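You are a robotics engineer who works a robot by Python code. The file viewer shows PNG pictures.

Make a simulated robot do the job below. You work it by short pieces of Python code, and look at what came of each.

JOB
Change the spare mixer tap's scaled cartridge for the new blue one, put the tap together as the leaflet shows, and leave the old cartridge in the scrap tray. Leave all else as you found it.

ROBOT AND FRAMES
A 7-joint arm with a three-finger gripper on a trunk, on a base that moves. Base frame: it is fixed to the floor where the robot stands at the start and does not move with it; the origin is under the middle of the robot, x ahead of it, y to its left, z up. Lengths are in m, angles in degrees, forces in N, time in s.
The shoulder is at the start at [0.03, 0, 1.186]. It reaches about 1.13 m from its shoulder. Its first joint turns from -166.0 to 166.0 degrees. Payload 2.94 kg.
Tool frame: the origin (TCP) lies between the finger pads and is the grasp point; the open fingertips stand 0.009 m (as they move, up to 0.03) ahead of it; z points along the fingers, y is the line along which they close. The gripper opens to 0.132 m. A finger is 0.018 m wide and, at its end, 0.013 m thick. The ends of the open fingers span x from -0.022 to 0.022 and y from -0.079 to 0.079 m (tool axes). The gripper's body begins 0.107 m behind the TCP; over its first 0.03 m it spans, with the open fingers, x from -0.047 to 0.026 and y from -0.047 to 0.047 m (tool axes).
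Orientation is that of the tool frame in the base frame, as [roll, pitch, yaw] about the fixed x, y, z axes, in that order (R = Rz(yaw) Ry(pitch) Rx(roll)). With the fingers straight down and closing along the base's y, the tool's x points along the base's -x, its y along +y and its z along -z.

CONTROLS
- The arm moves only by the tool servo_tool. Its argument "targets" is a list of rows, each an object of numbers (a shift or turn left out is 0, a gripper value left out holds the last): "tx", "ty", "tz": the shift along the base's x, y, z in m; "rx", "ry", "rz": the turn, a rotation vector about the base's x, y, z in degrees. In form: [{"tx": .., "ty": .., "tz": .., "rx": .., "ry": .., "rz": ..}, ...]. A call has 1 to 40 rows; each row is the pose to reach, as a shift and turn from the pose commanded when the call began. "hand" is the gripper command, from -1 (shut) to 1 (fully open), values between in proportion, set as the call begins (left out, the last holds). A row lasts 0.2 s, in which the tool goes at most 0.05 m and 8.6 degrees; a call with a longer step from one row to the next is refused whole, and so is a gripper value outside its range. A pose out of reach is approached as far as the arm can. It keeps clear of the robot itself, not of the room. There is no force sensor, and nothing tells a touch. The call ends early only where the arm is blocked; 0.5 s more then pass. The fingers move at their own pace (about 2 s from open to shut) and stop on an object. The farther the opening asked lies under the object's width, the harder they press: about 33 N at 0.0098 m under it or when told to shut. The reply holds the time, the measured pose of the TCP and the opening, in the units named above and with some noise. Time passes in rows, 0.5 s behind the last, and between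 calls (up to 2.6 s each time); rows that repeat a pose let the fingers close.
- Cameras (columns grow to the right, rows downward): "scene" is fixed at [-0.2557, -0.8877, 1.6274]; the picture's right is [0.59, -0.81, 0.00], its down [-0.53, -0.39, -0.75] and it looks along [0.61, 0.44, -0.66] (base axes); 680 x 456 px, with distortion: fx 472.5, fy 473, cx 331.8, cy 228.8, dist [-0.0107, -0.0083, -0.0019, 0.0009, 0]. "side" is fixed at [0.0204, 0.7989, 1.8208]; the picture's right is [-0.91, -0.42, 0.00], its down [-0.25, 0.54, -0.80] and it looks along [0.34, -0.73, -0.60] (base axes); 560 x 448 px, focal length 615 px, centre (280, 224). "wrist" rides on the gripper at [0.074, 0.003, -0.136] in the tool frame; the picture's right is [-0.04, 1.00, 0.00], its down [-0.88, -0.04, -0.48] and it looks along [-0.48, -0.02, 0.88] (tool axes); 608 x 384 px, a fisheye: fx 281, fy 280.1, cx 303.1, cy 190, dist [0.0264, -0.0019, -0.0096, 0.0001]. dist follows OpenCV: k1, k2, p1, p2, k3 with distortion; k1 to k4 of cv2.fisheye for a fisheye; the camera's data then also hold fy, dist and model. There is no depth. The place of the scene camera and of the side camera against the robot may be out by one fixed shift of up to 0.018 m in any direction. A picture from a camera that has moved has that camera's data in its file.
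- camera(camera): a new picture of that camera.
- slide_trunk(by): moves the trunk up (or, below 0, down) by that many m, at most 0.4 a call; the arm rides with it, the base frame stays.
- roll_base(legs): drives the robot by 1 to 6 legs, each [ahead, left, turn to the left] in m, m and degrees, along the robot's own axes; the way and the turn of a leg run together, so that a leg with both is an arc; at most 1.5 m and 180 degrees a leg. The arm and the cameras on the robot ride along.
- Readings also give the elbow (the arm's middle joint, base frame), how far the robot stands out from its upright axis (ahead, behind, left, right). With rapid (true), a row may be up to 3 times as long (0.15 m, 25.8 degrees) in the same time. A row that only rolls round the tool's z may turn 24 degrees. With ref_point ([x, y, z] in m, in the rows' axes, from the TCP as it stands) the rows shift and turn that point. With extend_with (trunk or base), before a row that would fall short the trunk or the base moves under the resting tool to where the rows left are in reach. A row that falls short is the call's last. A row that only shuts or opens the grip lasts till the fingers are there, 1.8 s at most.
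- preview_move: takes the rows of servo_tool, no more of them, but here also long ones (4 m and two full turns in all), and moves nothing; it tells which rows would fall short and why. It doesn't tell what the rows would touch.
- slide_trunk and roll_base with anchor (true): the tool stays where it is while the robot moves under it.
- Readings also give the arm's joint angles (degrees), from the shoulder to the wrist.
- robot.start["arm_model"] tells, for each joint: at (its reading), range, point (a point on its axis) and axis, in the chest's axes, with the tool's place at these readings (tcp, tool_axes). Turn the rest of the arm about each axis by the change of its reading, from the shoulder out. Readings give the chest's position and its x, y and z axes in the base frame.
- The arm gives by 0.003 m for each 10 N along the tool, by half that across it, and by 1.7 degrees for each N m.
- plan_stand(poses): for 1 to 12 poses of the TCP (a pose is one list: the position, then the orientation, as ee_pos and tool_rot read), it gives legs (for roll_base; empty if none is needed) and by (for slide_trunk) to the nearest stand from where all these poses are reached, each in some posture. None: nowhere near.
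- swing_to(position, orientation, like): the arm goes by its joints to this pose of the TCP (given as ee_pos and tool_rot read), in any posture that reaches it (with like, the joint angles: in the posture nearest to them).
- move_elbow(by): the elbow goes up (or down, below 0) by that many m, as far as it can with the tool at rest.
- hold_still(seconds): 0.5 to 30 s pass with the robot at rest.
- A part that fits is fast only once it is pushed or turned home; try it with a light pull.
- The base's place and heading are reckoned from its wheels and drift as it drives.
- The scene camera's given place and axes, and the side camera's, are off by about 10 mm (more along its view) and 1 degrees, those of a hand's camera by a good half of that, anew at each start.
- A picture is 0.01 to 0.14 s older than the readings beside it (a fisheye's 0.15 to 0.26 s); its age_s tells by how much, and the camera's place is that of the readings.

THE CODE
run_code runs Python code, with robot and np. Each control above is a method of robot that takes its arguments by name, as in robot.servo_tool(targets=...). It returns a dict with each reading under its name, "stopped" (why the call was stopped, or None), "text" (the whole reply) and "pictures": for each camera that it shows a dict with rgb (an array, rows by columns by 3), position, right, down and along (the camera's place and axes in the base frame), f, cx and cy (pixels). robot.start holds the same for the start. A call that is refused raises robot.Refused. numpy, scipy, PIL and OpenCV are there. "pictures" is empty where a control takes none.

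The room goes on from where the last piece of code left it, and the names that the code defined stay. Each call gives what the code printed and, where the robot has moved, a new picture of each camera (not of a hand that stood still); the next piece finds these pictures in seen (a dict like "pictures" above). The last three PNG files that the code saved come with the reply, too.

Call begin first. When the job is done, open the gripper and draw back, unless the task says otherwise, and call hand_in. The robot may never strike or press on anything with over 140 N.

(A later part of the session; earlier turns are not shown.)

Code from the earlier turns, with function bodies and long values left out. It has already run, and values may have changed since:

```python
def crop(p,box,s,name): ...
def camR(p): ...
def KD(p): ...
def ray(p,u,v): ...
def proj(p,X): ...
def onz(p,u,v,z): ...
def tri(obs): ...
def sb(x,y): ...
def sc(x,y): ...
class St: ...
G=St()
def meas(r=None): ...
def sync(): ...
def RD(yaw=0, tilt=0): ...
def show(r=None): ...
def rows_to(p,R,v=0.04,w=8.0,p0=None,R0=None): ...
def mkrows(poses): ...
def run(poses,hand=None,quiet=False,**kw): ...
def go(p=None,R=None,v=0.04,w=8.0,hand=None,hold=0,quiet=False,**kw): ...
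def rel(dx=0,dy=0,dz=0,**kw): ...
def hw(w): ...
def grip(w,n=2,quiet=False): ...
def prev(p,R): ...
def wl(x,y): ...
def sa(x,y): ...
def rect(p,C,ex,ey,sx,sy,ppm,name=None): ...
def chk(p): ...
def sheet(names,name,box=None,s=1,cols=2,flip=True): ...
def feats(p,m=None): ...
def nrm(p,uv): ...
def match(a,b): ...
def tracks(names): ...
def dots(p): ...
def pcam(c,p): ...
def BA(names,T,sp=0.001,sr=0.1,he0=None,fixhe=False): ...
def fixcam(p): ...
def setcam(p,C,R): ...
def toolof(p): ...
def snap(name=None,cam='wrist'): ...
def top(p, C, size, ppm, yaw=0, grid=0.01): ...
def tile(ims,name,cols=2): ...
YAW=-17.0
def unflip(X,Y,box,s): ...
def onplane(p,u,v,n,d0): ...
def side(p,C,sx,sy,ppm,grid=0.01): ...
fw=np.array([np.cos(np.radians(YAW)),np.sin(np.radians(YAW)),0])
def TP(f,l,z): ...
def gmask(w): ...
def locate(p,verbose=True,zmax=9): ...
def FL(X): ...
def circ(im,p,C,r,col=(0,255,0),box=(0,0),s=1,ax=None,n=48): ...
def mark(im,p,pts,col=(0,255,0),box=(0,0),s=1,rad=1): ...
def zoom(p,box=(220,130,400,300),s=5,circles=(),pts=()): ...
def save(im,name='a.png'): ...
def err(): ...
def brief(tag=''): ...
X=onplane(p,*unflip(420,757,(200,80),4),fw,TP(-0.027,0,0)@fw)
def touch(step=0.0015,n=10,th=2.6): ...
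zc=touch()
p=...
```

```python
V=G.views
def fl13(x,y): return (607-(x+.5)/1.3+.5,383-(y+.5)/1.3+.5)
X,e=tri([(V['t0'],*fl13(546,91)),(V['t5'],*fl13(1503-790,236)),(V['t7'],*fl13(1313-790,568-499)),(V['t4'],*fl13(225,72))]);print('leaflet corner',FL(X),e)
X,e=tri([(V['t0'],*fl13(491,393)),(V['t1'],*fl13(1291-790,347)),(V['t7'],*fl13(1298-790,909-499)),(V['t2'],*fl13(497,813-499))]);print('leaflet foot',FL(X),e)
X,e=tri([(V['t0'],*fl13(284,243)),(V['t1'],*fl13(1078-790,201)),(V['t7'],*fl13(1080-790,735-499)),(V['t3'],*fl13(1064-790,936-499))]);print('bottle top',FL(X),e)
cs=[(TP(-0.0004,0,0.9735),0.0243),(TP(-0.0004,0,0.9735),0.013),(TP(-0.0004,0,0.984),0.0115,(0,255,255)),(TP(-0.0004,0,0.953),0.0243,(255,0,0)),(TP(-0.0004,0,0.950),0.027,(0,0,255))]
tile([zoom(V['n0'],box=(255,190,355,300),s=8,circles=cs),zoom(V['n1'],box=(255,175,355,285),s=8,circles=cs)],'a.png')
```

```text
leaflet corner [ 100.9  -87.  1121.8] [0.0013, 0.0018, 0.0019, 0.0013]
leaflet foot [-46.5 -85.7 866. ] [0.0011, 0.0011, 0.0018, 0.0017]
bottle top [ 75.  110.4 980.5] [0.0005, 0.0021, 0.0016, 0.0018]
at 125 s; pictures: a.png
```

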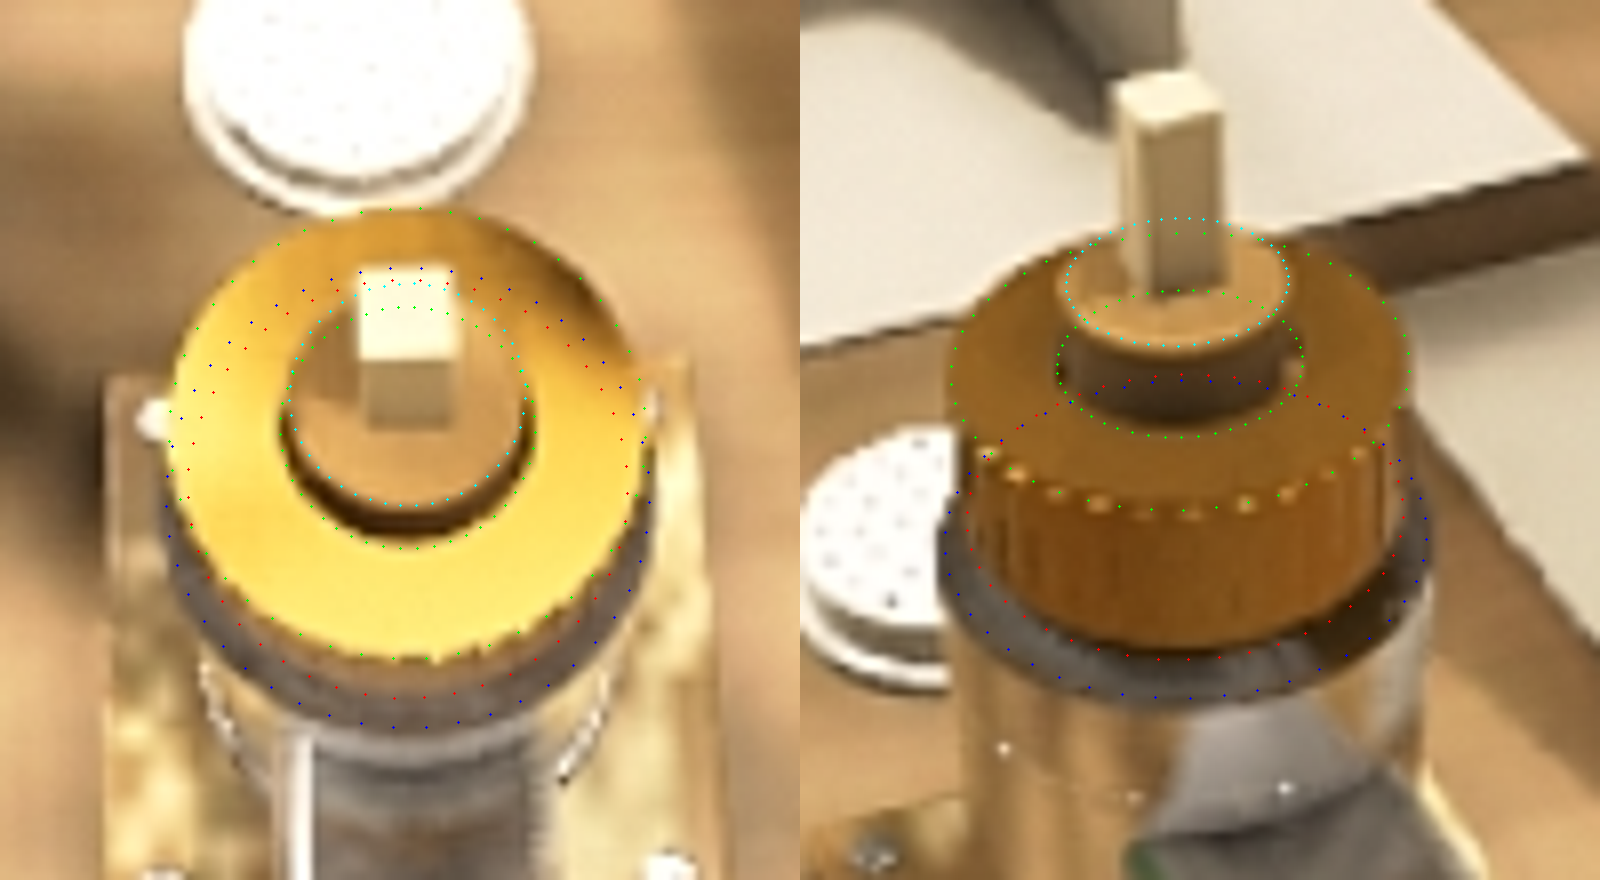

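```python
def turn(y0,y1,z0=None,z1=None,xy=None,w=8.0,hand=None,hold=0,quiet=True):
    z0=G.p[2] if z0 is None else z0; z1=z0 if z1 is None else z1; xy=G.p[:2].copy() if xy is None else xy
    n=int(max(1,np.ceil(abs(y1-y0)/w))); ps=[(np.array([*xy,z0+(z1-z0)*(i+1)/n]),RD(y0+(y1-y0)*(i+1)/n)) for i in range(n)]
    m=int(160/w)
    while ps:
        ch,ps=ps[:m],ps[m:]
        if not ps: ch=ch+[ch[-1]]*hold
        r=run(ch,hand,quiet=True)
        if r['stopped']: return r
    G.yaw=y1
    if not quiet: brief(y1)
    return r
NXY=TP(-0.0002,-0.0006,0)[:2]
go([*NXY,1.06],RD(YAW),hand=hw(0.068),quiet=True)
turn(YAW,-167,hold=3); show(); p=snap('n2'); locate(p)
go([*NXY,0.987],v=0.015,hold=4); p=snap('n3'); locate(p)
grip(0.054,2); grip(0.03,4); brief(); p2=snap('n4'); locate(p2)
for y in (-162,-157,-152,-147,-137):
    turn(G.yaw,y,w=2.5,hold=2,quiet=False)
p3=snap('n5'); locate(p3)
tile([zoom(q,box=(230,120,380,270),s=3.6,circles=cs[:1]) for q in (p,p2,p3)],'a.png',3)
```

```text
t 132.2 pos [ 0.5261 -0.4633  1.0601] err mm [-0.5 -0.1  0.1] rot err [ 0.  -0.1 -0. ] w 0.0678 J [43.1, 31.1, 10.2, 78.8, 0.1, 59.4, 123.8] stop None
loc n 22 / 49 med 1.07 corr [-0.07  2.42 -0.43  0.13  0.04 -0.09] | tool f,l,z mm [  -0.4   -1.  1058.8] cmd [  -0.2   -0.6 1060. ] meas [  -0.7   -0.8 1060.1] rot-cmd [-0.02  0.05 -0.03]
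t 134.4 pos [ 0.5264 -0.4627  0.9868] err mm [-0.2  0.5 -0.2] rot err [ 0.  -0.1 -0. ] w 0.0678 J [43.1, 34.1, 13.5, 79.7, 0.1, 52.4, 123.8] stop None
loc n 8 / 16 med 0.91 corr [-0.43  1.7  -0.65  0.07 -0.01 -0.12] | tool f,l,z mm [ -0.7  -1.  987.6] cmd [ -0.2  -0.6 987. ] meas [ -0.6  -0.2 986.8] rot-cmd [-0.03 -0.04 -0.07]
t 135.6 pos [ 0.5261 -0.4629  0.9868] err mm [-0.5  0.3 -0.2] rot err [ 0.  0. -0.] w 0.054 J [43.1, 34.1, 13.4, 79.6, 0.1, 52.5, 123.8] stop None
t 137.4 pos [ 0.526  -0.4624  0.9868] err mm [-0.6  0.8 -0.2] rot err [ 0.1  0.  -0. ] w 0.048 J [43.1, 34.1, 13.4, 79.6, 0.1, 52.6, 123.8] stop None
 cmd [ -0.2  -0.6 987. ] err [-0.8  0.6 -0.2] rot [ 0.1  0.  -0. ] w 0.048 
loc n 11 / 26 med 1.28 corr [-0.55  1.4   0.41  0.09  0.1  -0.23] | tool f,l,z mm [ -0.9  -0.5 987.9] cmd [ -0.2  -0.6 987. ] meas [ -1.   -0.  986.8] rot-cmd [ 0.09  0.18 -0.06]
-162 cmd [ -0.2  -0.6 987. ] err [-0.8  0.5 -0.2] rot [ 0.   0.2 -0.4] w 0.048 
-157 cmd [ -0.2  -0.6 987. ] err [-0.7  0.5 -0.2] rot [-0.1  0.3 -0.2] w 0.048 
-152 cmd [ -0.2  -0.6 987. ] err [-0.7  0.5 -0.2] rot [-0.   0.2 -0.2] w 0.048 
-147 cmd [ -0.2  -0.6 987. ] err [-0.7  0.4 -0.1] rot [-0.2  0.3 -0.1] w 0.048 
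-137 cmd [ -0.2  -0.6 987. ] err [-0.7  0.4 -0.1] rot [0. 0. 0.] w 0.048 
loc n 11 / 16 med 0.31 corr [ 0.33  0.22  0.98  0.11  0.03 -0.16] | tool f,l,z mm [ -0.2  -1.  988.7] cmd [ -0.2  -0.6 987. ] meas [ -0.9  -0.2 986.9] rot-cmd [ 0.24  0.31 -0.24]
at 142 s; pictures: scene, wrist, side, a.png
```

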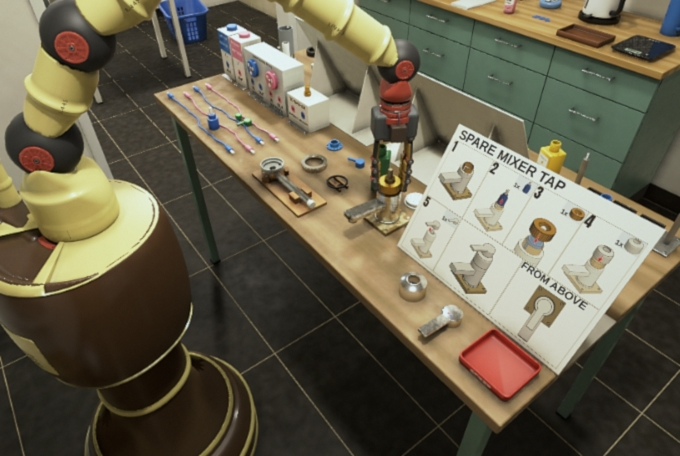

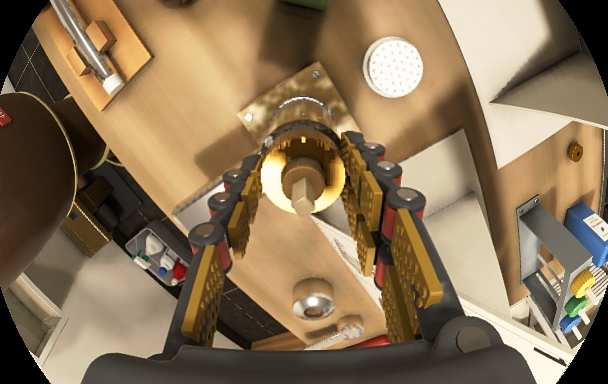

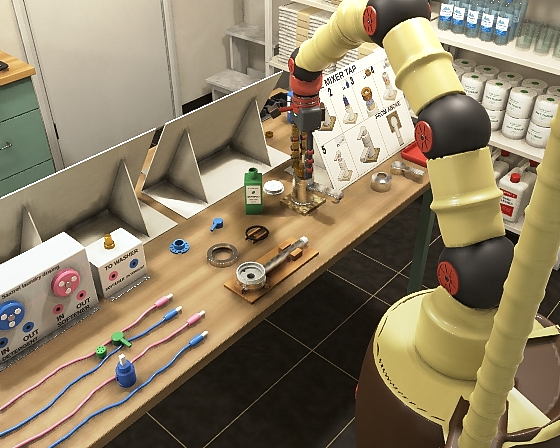

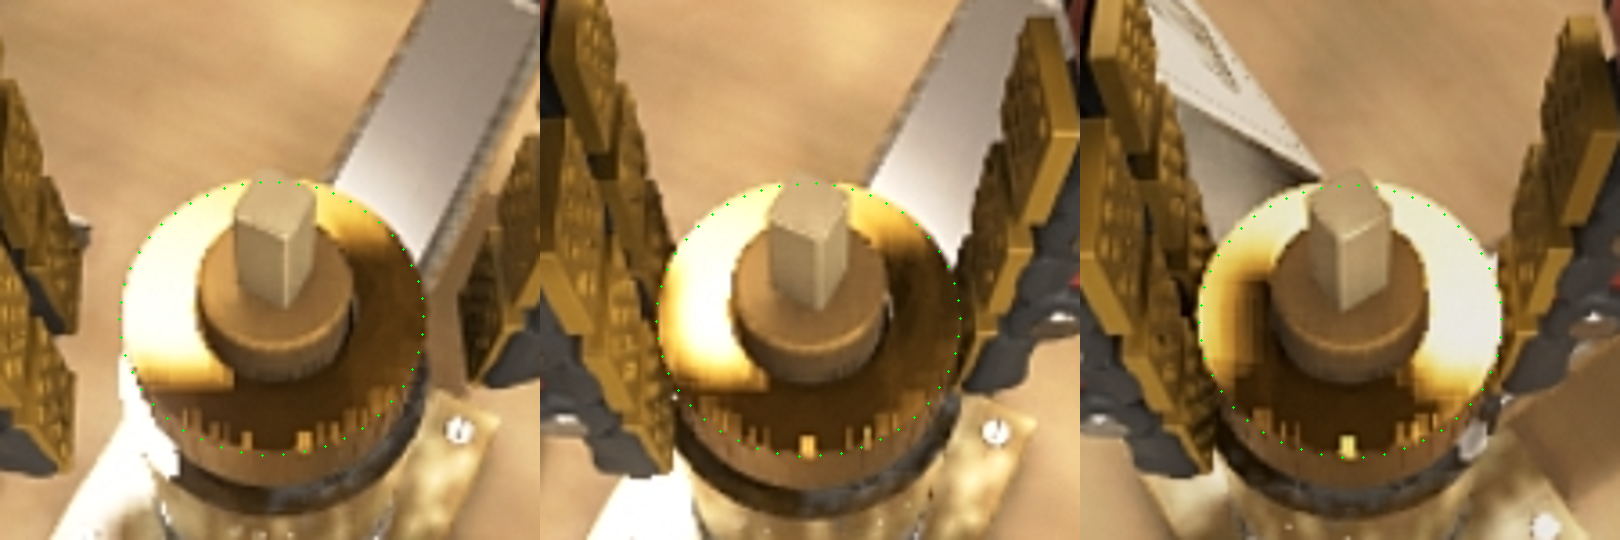

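```python
for y in range(-107,74,30):
    turn(G.yaw,y,w=6,hold=1,quiet=False)
    if err()[0][2]>3.5 or G.last['stopped']: break
G.last=robot.hold_still(seconds=0.5)
p=snap('n6'); locate(p)
save(zoom(p,box=(230,120,380,270),s=5,circles=cs[:1]))
```

```text
-107 cmd [ -0.2  -0.6 987. ] err [-0.5  0.3  0. ] rot [-0.   0.2 -0.2] w 0.048 
-77 cmd [ -0.2  -0.6 987. ] err [-0.3  0.3  0.1] rot [-0.1  0.2 -0.2] w 0.048 
-47 cmd [ -0.2  -0.6 987. ] err [-0.2  0.5  0.3] rot [-0.2  0.1  0.2] w 0.048 
-17 cmd [ -0.2  -0.6 987. ] err [-0.7  0.7  0.8] rot [-0.1 -0.1  0.1] w 0.048 
13 cmd [ -0.2  -0.6 987. ] err [-0.7  0.8  0.9] rot [ 0.  -0.2  0.1] w 0.048 
43 cmd [ -0.2  -0.6 987. ] err [-0.7  0.9  1. ] rot [-0.  -0.1 -0. ] w 0.048 
73 cmd [ -0.2  -0.6 987. ] err [-0.9  1.   1.1] rot [ 0.2 -0.1 -0.1] w 0.048 
loc n 11 / 21 med 1.0 corr [-0.33 -0.09  0.94 -0.02  0.03 -0.09] | tool f,l,z mm [ -1.1   0.4 989.2] cmd [ -0.2  -0.6 987. ] meas [ -1.2   0.4 988.1] rot-cmd [ 0.22 -0.2  -0.07]
at 152 s; pictures: scene, wrist, side, a.png
```

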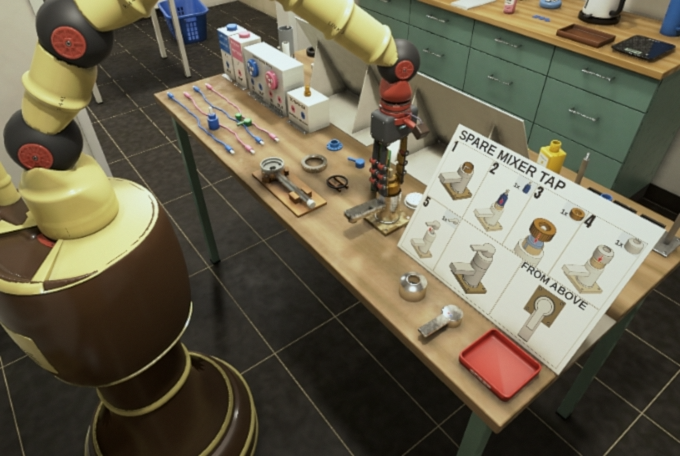

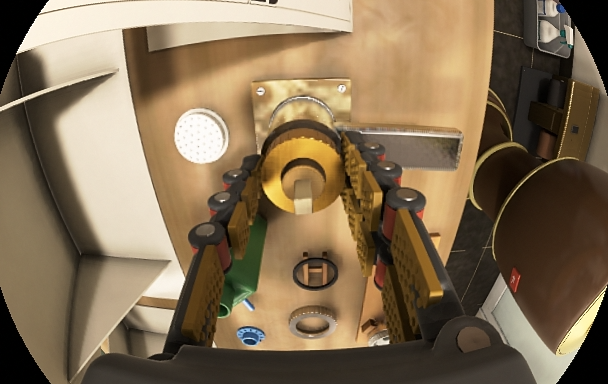

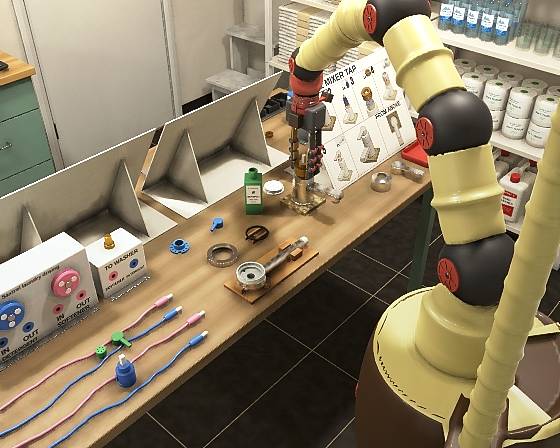

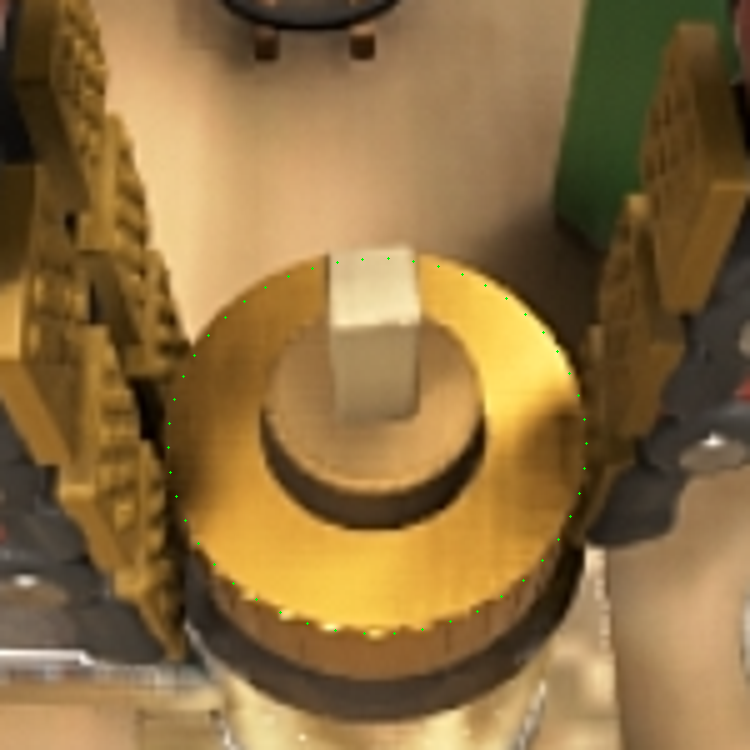

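```python
G.tot=240
def regrip(z,y,wo=0.066):
    grip(wo,3,quiet=True); go([*NXY,z],quiet=True); turn(G.yaw,y,w=20,hold=2); grip(0.054,1,quiet=True); grip(0.03,3,quiet=True); brief('regrip')
rel(dz=0.004,hold=2,quiet=True); brief('pull'); 
free=err()[0][2]>-1.0
rel(dz=-0.003,hold=1,quiet=True); brief('back')
if not free:
    regrip(0.9883,-167)
    rel(dz=0.002,hold=1,quiet=True); brief('bias')
    for y in range(-137,74,30):
        turn(G.yaw,y,z1=G.p[2]+0.002/12,w=6,hold=1,quiet=False); G.tot+=30
        if G.last['stopped']: break
G.last=robot.hold_still(seconds=0.5)
p=snap('n7'); locate(p)
save(zoom(p,box=(230,120,380,270),s=5,circles=cs[:1]))
```

```text
pull cmd [ -0.2  -0.6 991. ] err [-0.9  1.  -2.9] rot [ 0.2 -0.1  0. ] w 0.048 
back cmd [ -0.2  -0.6 988. ] err [-0.9  1.1  0.1] rot [ 0.2 -0.1  0. ] w 0.048 
regrip cmd [ -0.2  -0.6 988.3] err [0.4 0.5 0.6] rot [ 0.2  0.4 -0.2] w 0.0478 
bias cmd [ -0.2  -0.6 990.3] err [ 0.4  0.5 -1.4] rot [ 0.2  0.4 -0.2] w 0.0478 
-137 cmd [ -0.2  -0.6 990.5] err [ 0.5  0.4 -1.5] rot [0.  0.3 0.2] w 0.0478 
-107 cmd [ -0.2  -0.6 990.6] err [ 0.6  0.4 -1.5] rot [-0.1  0.1  0.2] w 0.0478 
-77 cmd [ -0.2  -0.6 990.8] err [ 0.2  1.  -2.4] rot [-0.   0.2  0.2] w 0.0478 
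-47 cmd [ -0.2  -0.6 991. ] err [ 0.3  1.2 -2.5] rot [-0.1  0.2  0. ] w 0.0478 
-17 cmd [ -0.2  -0.6 991.1] err [ 0.3  1.3 -2.5] rot [-0.2 -0.  -0. ] w 0.0478 
13 cmd [ -0.2  -0.6 991.3] err [ 0.3  1.4 -2.5] rot [-0.1 -0.2  0.1] w 0.0478 
43 cmd [ -0.2  -0.6 991.5] err [ 0.3  1.5 -2.6] rot [-0.  -0.3 -0. ] w 0.0478 
73 cmd [ -0.2  -0.6 991.6] err [ 0.2  1.  -2.8] rot [ 0.2 -0.3  0.1] w 0.0478 
loc n 11 / 20 med 0.9 corr [ 1.72  0.97  0.57 -0.05 -0.05 -0.11] | tool f,l,z mm [ -1.1   0.4 990.3] cmd [ -0.2  -0.6 991.6] meas [ -0.    0.4 988.8] rot-cmd [ 0.18 -0.23  0.18]
at 173 s; pictures: scene, wrist, side, a.png
```

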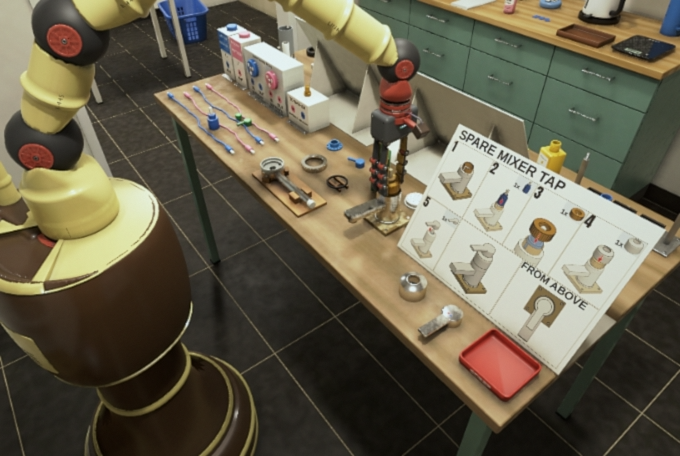

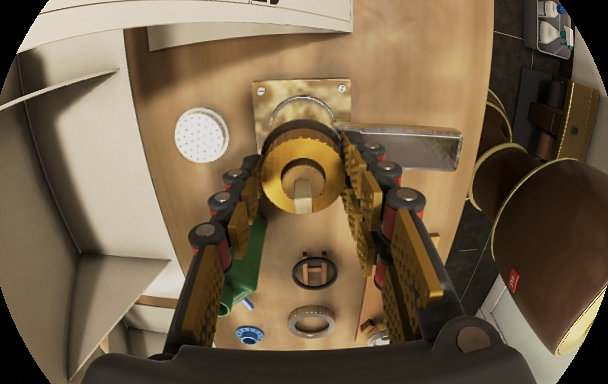

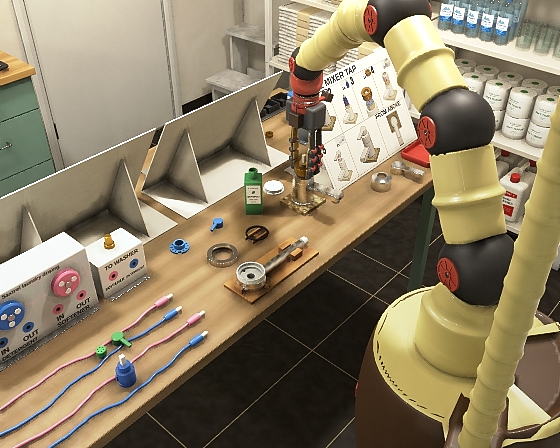

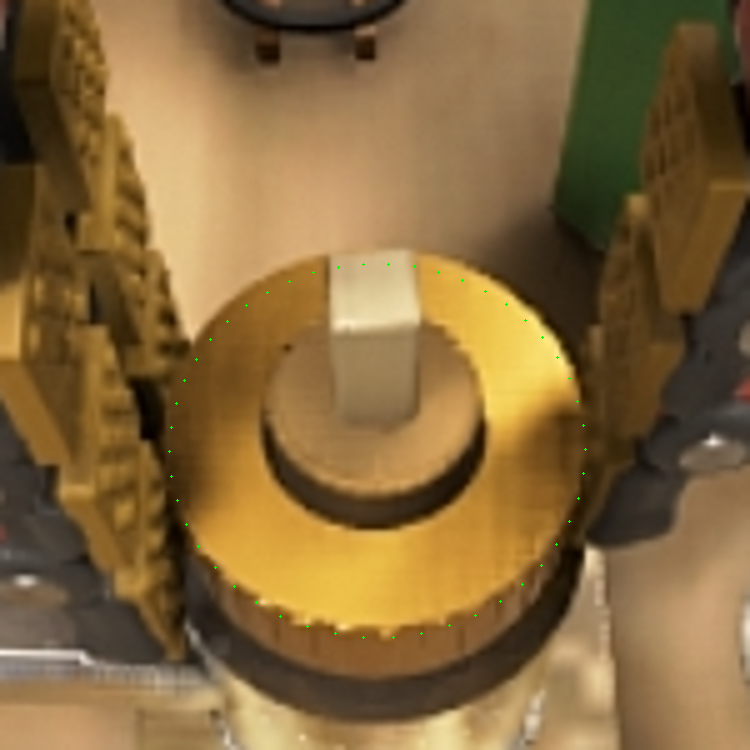

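```python
PITCH=0.0015
def unstroke():
    rel(dz=-0.002,hold=1,quiet=True)
    regrip(0.987+PITCH*G.tot/360,-167)
    e0=err()[0][2]
    rel(dz=0.003,hold=1,quiet=True); brief('bias')
    for y in range(-137,74,30):
        turn(G.yaw,y,z1=G.p[2]+PITCH/12,w=6,hold=1); G.tot+=30; brief(G.tot)
        if G.last['stopped']: return True
        if err()[0][2]>-1.2:
            rel(dz=0.003,hold=1,quiet=True); brief('try')
            if err()[0][2]>-2.0: return True
            rel(dz=-0.003,hold=1,quiet=True)
    return False
for k in range(2):
    if unstroke(): break
G.last=robot.hold_still(seconds=0.5)
p=snap('n8'); locate(p)
save(zoom(p,box=(230,120,380,270),s=5,circles=cs[:1]))
```

```text
regrip cmd [ -0.2  -0.6 989. ] err [-0.5 -0.3 -1.1] rot [0.1 0.2 0.1] w 0.0483 
bias cmd [ -0.2  -0.6 992. ] err [-0.5 -0.3 -4.1] rot [0.1 0.2 0.1] w 0.0483 
510 cmd [ -0.2  -0.6 992.1] err [-0.1 -0.8 -4.1] rot [ 0.1  0.1 -0.2] w 0.0483 
540 cmd [ -0.2  -0.6 992.3] err [ 0.2 -0.7 -3.5] rot [-0.   0.3  0.1] w 0.0483 
570 cmd [ -0.2  -0.6 992.4] err [ 0.6 -0.5 -3.5] rot [-0.1  0.1 -0.1] w 0.0483 
600 cmd [ -0.2  -0.6 992.5] err [ 0.8 -0.3 -4.7] rot [-0.2  0.2 -0. ] w 0.0483 
630 cmd [ -0.2  -0.6 992.6] err [ 0.9  0.2 -4.7] rot [-0.2 -0.  -0.1] w 0.0483 
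660 cmd [ -0.2  -0.6 992.8] err [ 0.6  0.3 -3.1] rot [-0.1 -0.1 -0. ] w 0.0483 
690 cmd [ -0.2  -0.6 992.9] err [ 0.3  0.5 -3. ] rot [ 0.3 -0.4  0.1] w 0.0483 
720 cmd [ -0.2  -0.6 993. ] err [-0.3  1.2 -4.5] rot [ 0.4 -0.2  0.1] w 0.0483 
regrip cmd [ -0.2  -0.6 990. ] err [-0.2  0.9 -0.2] rot [ 0.1  0.1 -0.2] w 0.0478 
bias cmd [ -0.2  -0.6 993. ] err [-0.2  0.9 -3.2] rot [ 0.1  0.1 -0.2] w 0.0478 
750 cmd [ -0.2  -0.6 993.1] err [-0.3  0.8 -3.2] rot [-0.1  0.1 -0.2] w 0.0478 
780 cmd [ -0.2  -0.6 993.3] err [-0.3  0.8 -3.2] rot [-0.  -0.1 -0. ] w 0.0478 
810 cmd [ -0.2  -0.6 993.4] err [-0.2  0.6 -3.2] rot [ 0.   0.  -0.2] w 0.0478 
840 cmd [ -0.2  -0.6 993.5] err [-0.1  0.6 -3.2] rot [0.1 0.1 0. ] w 0.0478 
870 cmd [ -0.2  -0.6 993.6] err [-0.  -0.4 -4.5] rot [0.1 0.2 0. ] w 0.0478 
900 cmd [ -0.2  -0.6 993.8] err [ 0.1 -0.3 -4.6] rot [-0.   0.1 -0.1] w 0.0478 
930 cmd [ -0.2  -0.6 993.9] err [ 0.  -0.2 -4.6] rot [-0.1  0.1  0.1] w 0.0478 
960 cmd [ -0.2  -0.6 994. ] err [-0.1 -0.2 -4.6] rot [-0.2  0.1 -0.2] w 0.0478 
loc n 13 / 20 med 0.88 corr [ 0.72 -0.67  0.14 -0.06 -0.04 -0.  ] | tool f,l,z mm [ -0.9   0.1 991.5] cmd [ -0.2  -0.6 994. ] meas [ -0.3  -0.8 989.4] rot-cmd [ 0.02 -0.03 -0.05]
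at 212 s; pictures: scene, wrist, side, a.png
```

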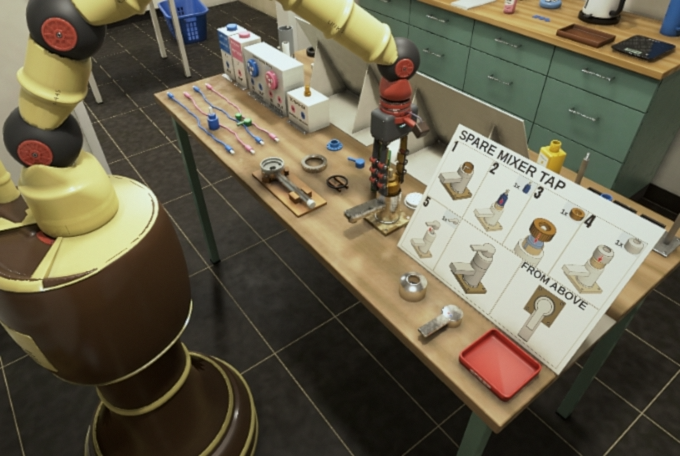

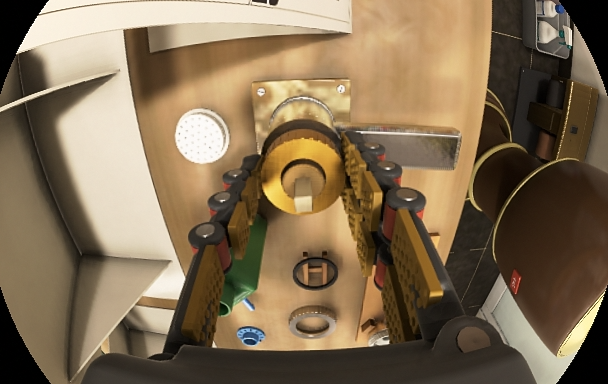

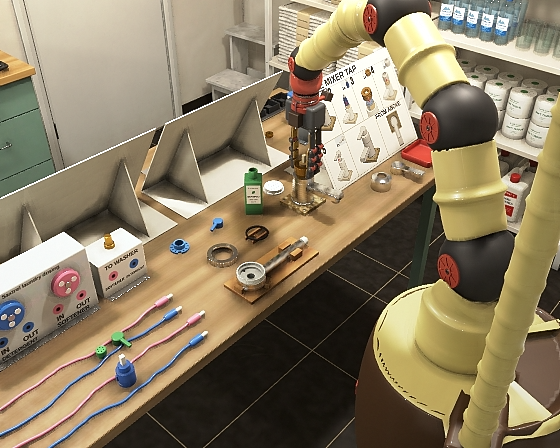

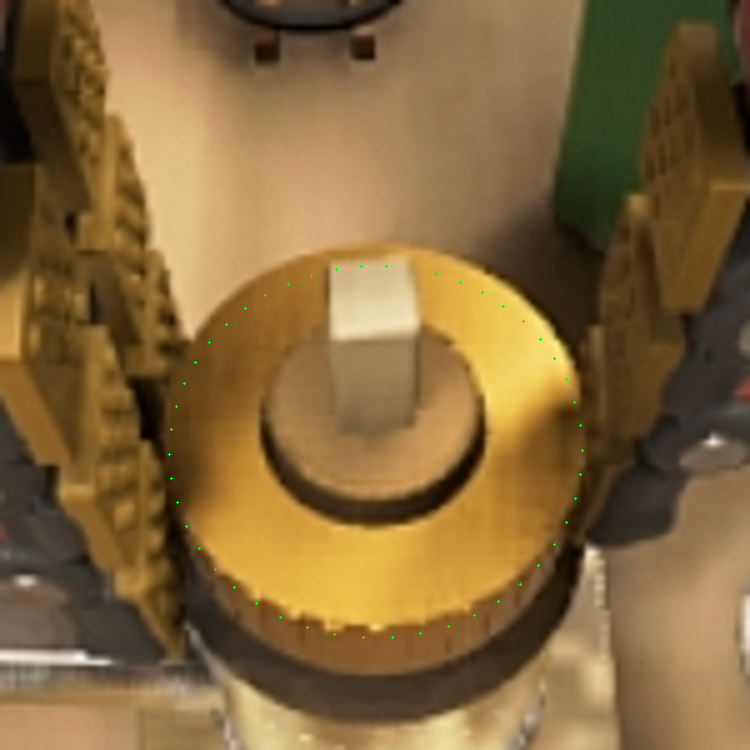

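```python
for k in range(2):
    if unstroke(): break
G.last=robot.hold_still(seconds=0.5)
p=snap('n9'); locate(p); print(G.tot,G.yaw)
save(zoom(p,box=(230,120,380,270),s=5,circles=cs[:1]))
```

```text
regrip cmd [ -0.2  -0.6 991. ] err [-0.2  0.4 -0.9] rot [-0.1 -0.  -0.3] w 0.048 
bias cmd [ -0.2  -0.6 994. ] err [-0.2  0.4 -3.9] rot [-0.1 -0.  -0.3] w 0.048 
990 cmd [ -0.2  -0.6 994.1] err [-0.1  0.2 -3.9] rot [-0.1  0.   0.1] w 0.048 
1020 cmd [ -0.2  -0.6 994.3] err [-1.2 -0.2 -2.9] rot [-0.1 -0.1  0.2] w 0.048 
1050 cmd [ -0.2  -0.6 994.4] err [-1.  -0.1 -2.8] rot [-0.2 -0.  -0. ] w 0.048 
1080 cmd [ -0.2  -0.6 994.5] err [ 0.4 -0.2  0.2] rot [-0.  0.  0.] w 0.048 
try cmd [ -0.2  -0.6 997.5] err [ 0.2  1.3 -0. ] rot [-0.1 -0.1 -0. ] w 0.048 
loc n 51 / 71 med 0.59 corr [-1.75 -1.29  0.91  0.01  0.01  0.05] | tool f,l,z mm [  0.3  -0.1 997.5] cmd [ -0.2  -0.6 997.5] meas [  0.1   0.7 997.3] rot-cmd [-0.06 -0.09  0.13]
1080 -47
at 227 s; pictures: scene, wrist, side, a.png
```

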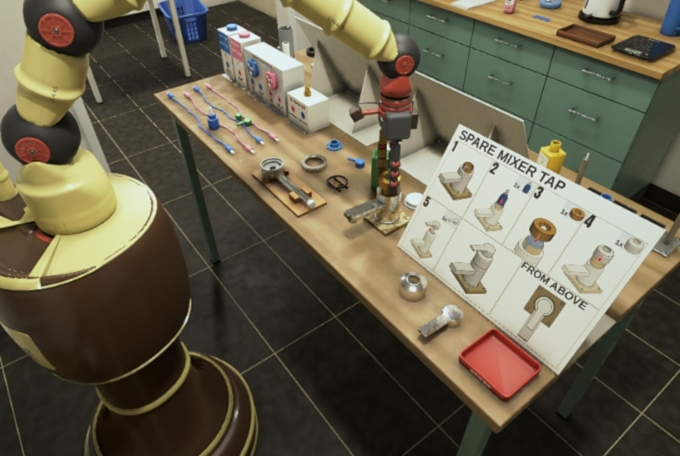

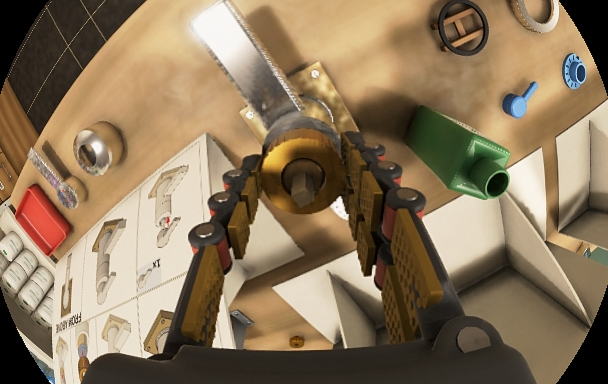

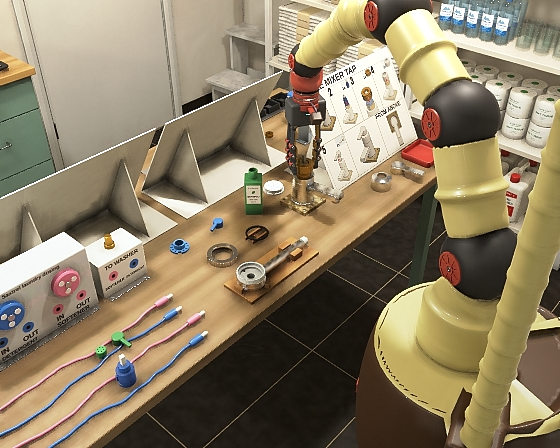

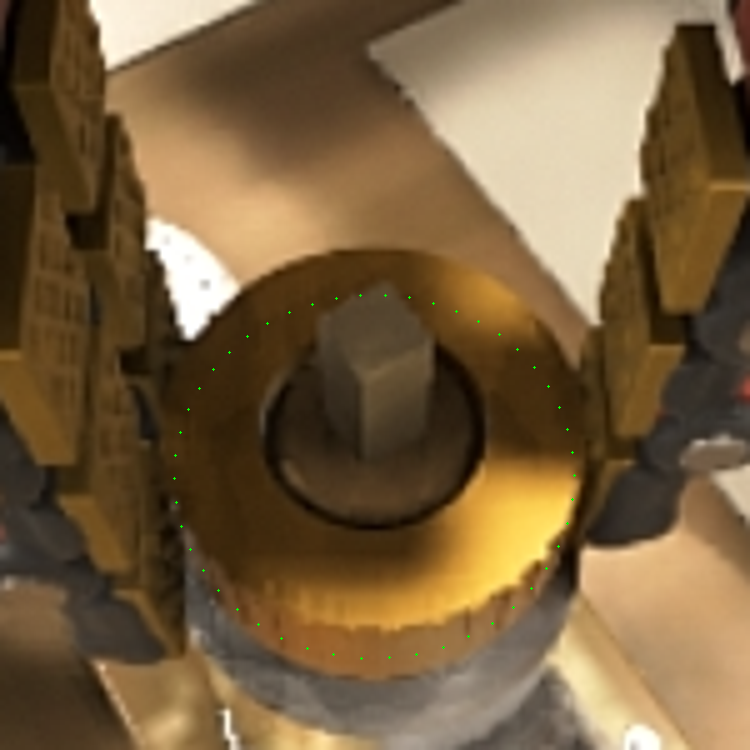

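```python
for z in (1.005,1.015,1.025):
    go([*NXY,z],v=0.004,hold=1,quiet=True); brief()
go([*NXY,1.07],v=0.012,quiet=True); turn(G.yaw,YAW,hold=3); p=snap('n10'); locate(p)
go(TP(-0.115,-0.06,1.07),quiet=True)
go(TP(-0.125,-0.11,1.0),quiet=True)
go(TP(-0.125,-0.11,0.91),v=0.025,hold=1,quiet=True)
go(TP(-0.125,-0.11,0.897),v=0.005,hold=3,quiet=True);brief(); p2=snap('n11')
zc=touch(); print(zc)
G.last=robot.hold_still(seconds=0.5); p3=snap('n12')
tile([zoom(q,box=(230,120,380,300),s=3.6) for q in (p,p2,p3)],'a.png',3)
crop(robot.camera(camera='scene')['pictures']['scene'],(330,150,480,330),6,'b.png')
```

```text
cmd [  -0.2   -0.6 1005. ] err [-2.4 -0.2  0.3] rot [-0.1 -0.2  0. ] w 0.048 
 cmd [  -0.2   -0.6 1015. ] err [-0.1  0.7  0.6] rot [-0.1 -0.1  0.1] w 0.048 
 cmd [  -0.2   -0.6 1025. ] err [-1.6  0.5  0.3] rot [-0.1 -0.1  0.1] w 0.048 
loc n 137 / 161 med 0.43 corr [ 0.11  0.29  0.1  -0.04  0.1   0.03] | tool f,l,z mm [   0.9    0.  1069.4] cmd [  -0.2   -0.6 1070. ] meas [   0.8   -0.9 1071. ] rot-cmd [ 0.19  0.26 -0.04]
 cmd [-125. -110.  897.] err [-1.  -2.  -0.1] rot [ 0.   0.1 -0.1] w 0.048 
 cmd [-125.  -110.   895.5] err [ 0.2  0.  -1.6] rot [ 0.   0.1 -0.1] w 0.048 
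 cmd [-125. -110.  894.] err [-1.1  0.  -1.3] rot [ 0.   0.1 -0.1] w 0.048 
 cmd [-125.  -110.   892.5] err [ 0.  -0.8 -0.5] rot [ 0.   0.1 -0.1] w 0.048 
 cmd [-125. -110.  891.] err [0.3 0.4 0.3] rot [ 0.   0.1 -0.1] w 0.048 
 cmd [-125.  -110.   889.5] err [-0.5 -1.8 -0.6] rot [ 0.   0.1 -0.1] w 0.048 
 cmd [-125. -110.  888.] err [-0.6 -1.5  0.8] rot [ 0.   0.1 -0.2] w 0.048 
 cmd [-125.  -110.   886.5] err [-0.7 -1.4  2.3] rot [-0.   0.  -0.2] w 0.048 
 cmd [-125. -110.  885.] err [-0.6 -1.5  3.8] rot [ 0.   0.1 -0.2] w 0.048 
0.8888
at 245 s; pictures: scene, wrist, side, a.png, b.png
```

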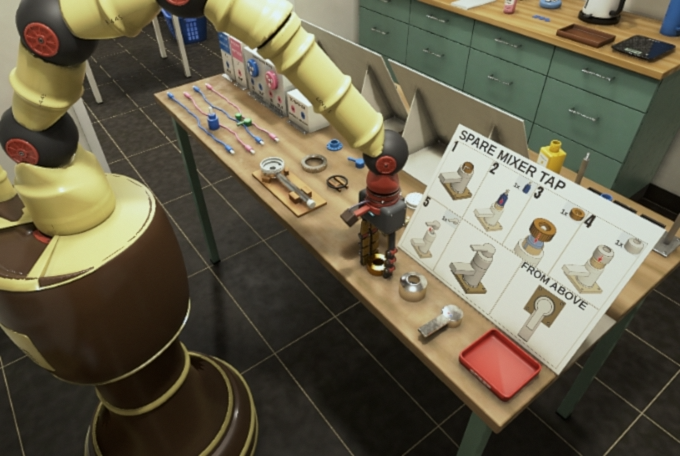

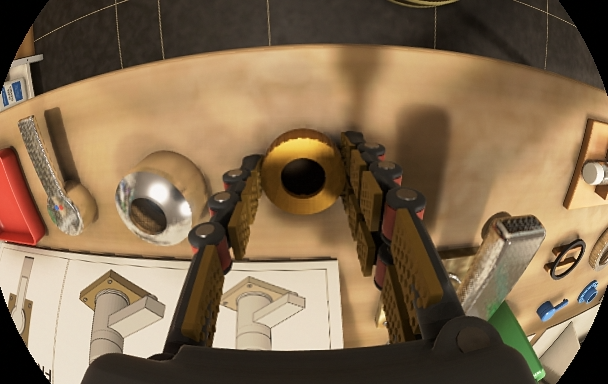

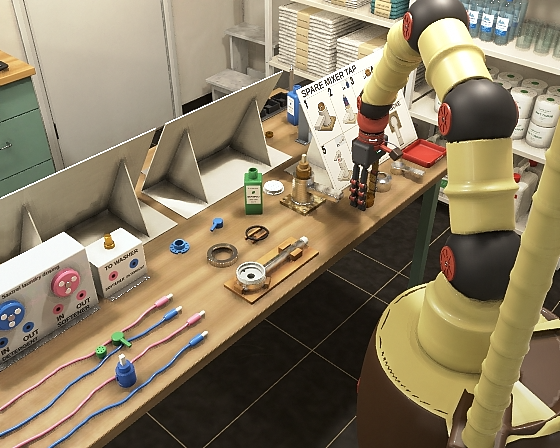

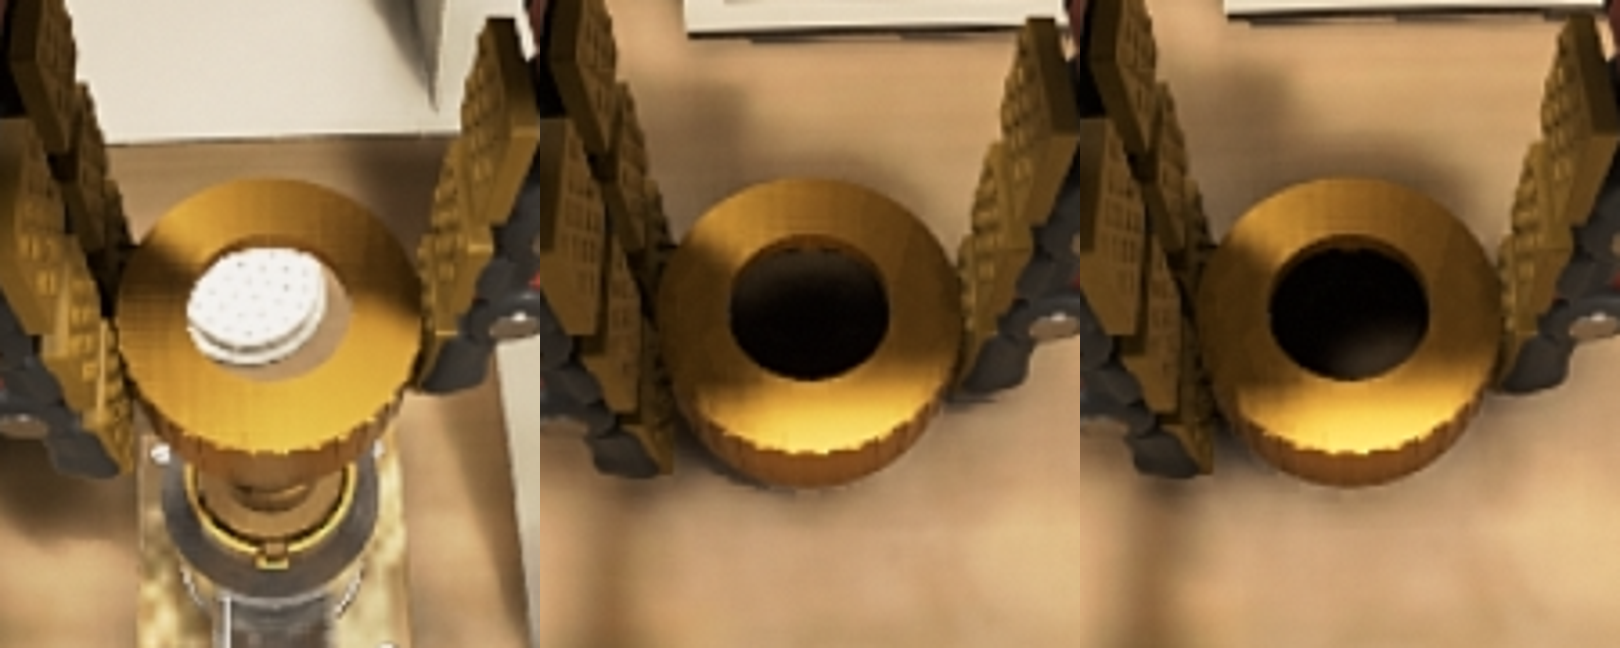

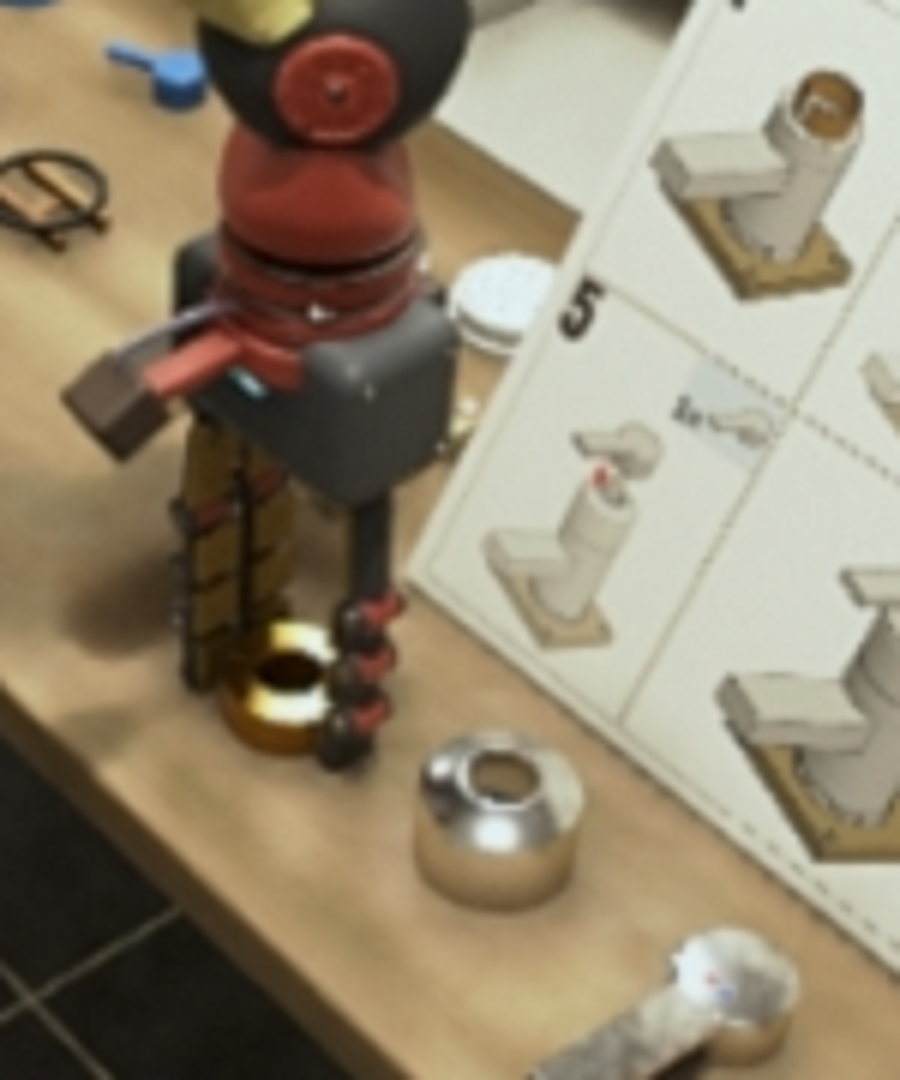

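```python
go([*G.p[:2],0.8888],hold=1,quiet=True); NUTP=G.p.copy(); brief()
grip(0.066,4); snap('n13')
go(G.p+[0,0,0.06],v=0.015,hold=3); snap('n14')
go(TP(-0.11,-0.06,1.07),quiet=True)
go(TP(0,0,1.05),hold=4,hand=hw(0.06)); p=snap('o0'); locate(p)
go(TP(0.035,0,1.05),hold=4); p1=snap('o1'); locate(p1)
go(TP(-0.05,0.0,1.03),RD(YAW-5,28),hold=4); p2=snap('o2'); locate(p2)
tile([zoom(G.views[k],box=(200,80,420,320),s=3) for k in ('n13','n14')],'a.png')
tile([top(p,TP(0,0,0.968),0.07,8000,YAW),top(p1,TP(0,0,0.968),0.07,8000,YAW),side(p2,TP(0,0,0.97),0.07,0.1,8000)],'b.png',3)
```

```text
cmd [-125.  -110.   888.8] err [ 1.9 -0.8  1.3] rot [ 0.   0.1 -0.1] w 0.048 
t 246.8 pos [ 0.3757 -0.5313  0.8887] err mm [ 0.4  0.  -0.1] rot err [ 0.   0.1 -0.1] w 0.0664 J [57.0, 31.2, 30.6, 78.3, 0.1, 39.7, -40.0] stop None
t 248.5 pos [ 0.3758 -0.5314  0.9466] err mm [ 0.5 -0.1 -2.2] rot err [ 0.   0.1 -0.1] w 0.0664 J [57.1, 26.5, 28.7, 79.9, 0.0, 44.7, -39.9] stop None
t 252.2 pos [ 0.5282 -0.4622  1.0491] err mm [ 1.2  0.5 -0.9] rot err [ 0.3  0.1 -0.3] w 0.06 J [43.0, 27.6, 21.7, 72.3, 0.1, 58.4, -25.9] stop None
loc n 111 / 143 med 0.52 corr [ 0.34 -0.22  0.16 -0.06  0.09 -0.09] | tool f,l,z mm [   0.5    1.  1048.7] cmd [   0.    0. 1050.] meas [   1.     0.8 1049.1] rot-cmd [ 0.2   0.25 -0.16]
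t 254.2 pos [ 0.5624 -0.4743  1.0507] err mm [ 1.9 -1.4  0.7] rot err [ 0.3  0.1 -0.3] w 0.06 J [41.8, 33.0, 19.2, 66.0, 0.1, 61.8, -24.6] stop None
loc n 111 / 142 med 0.43 corr [-0.27  2.24  0.48 -0.07 -0.03 -0.11] | tool f,l,z mm [  36.5    2.  1050.1] cmd [  35.    0. 1050.] meas [  37.2   -0.7 1050.7] rot-cmd [ 0.19  0.25 -0.19]
t 256.2 pos [ 0.4796 -0.4486  1.0294] err mm [ 0.4 -0.5 -0.6] rot err [-0.   0.1 -0.2] w 0.06 J [50.4, 4.8, 39.7, 92.5, 36.7, 21.7, -60.1] stop None
loc n 72 / 94 med 0.54 corr [-2.13  0.72  0.44 -0.2   0.07  0.06] | tool f,l,z mm [ -51.5    0.5 1030.5] cmd [ -50.    0. 1030.] meas [ -49.5   -0.4 1029.4] rot-cmd [-0.17  0.18 -0.06]
at 256 s; pictures: scene, wrist, side, a.png, b.png
```

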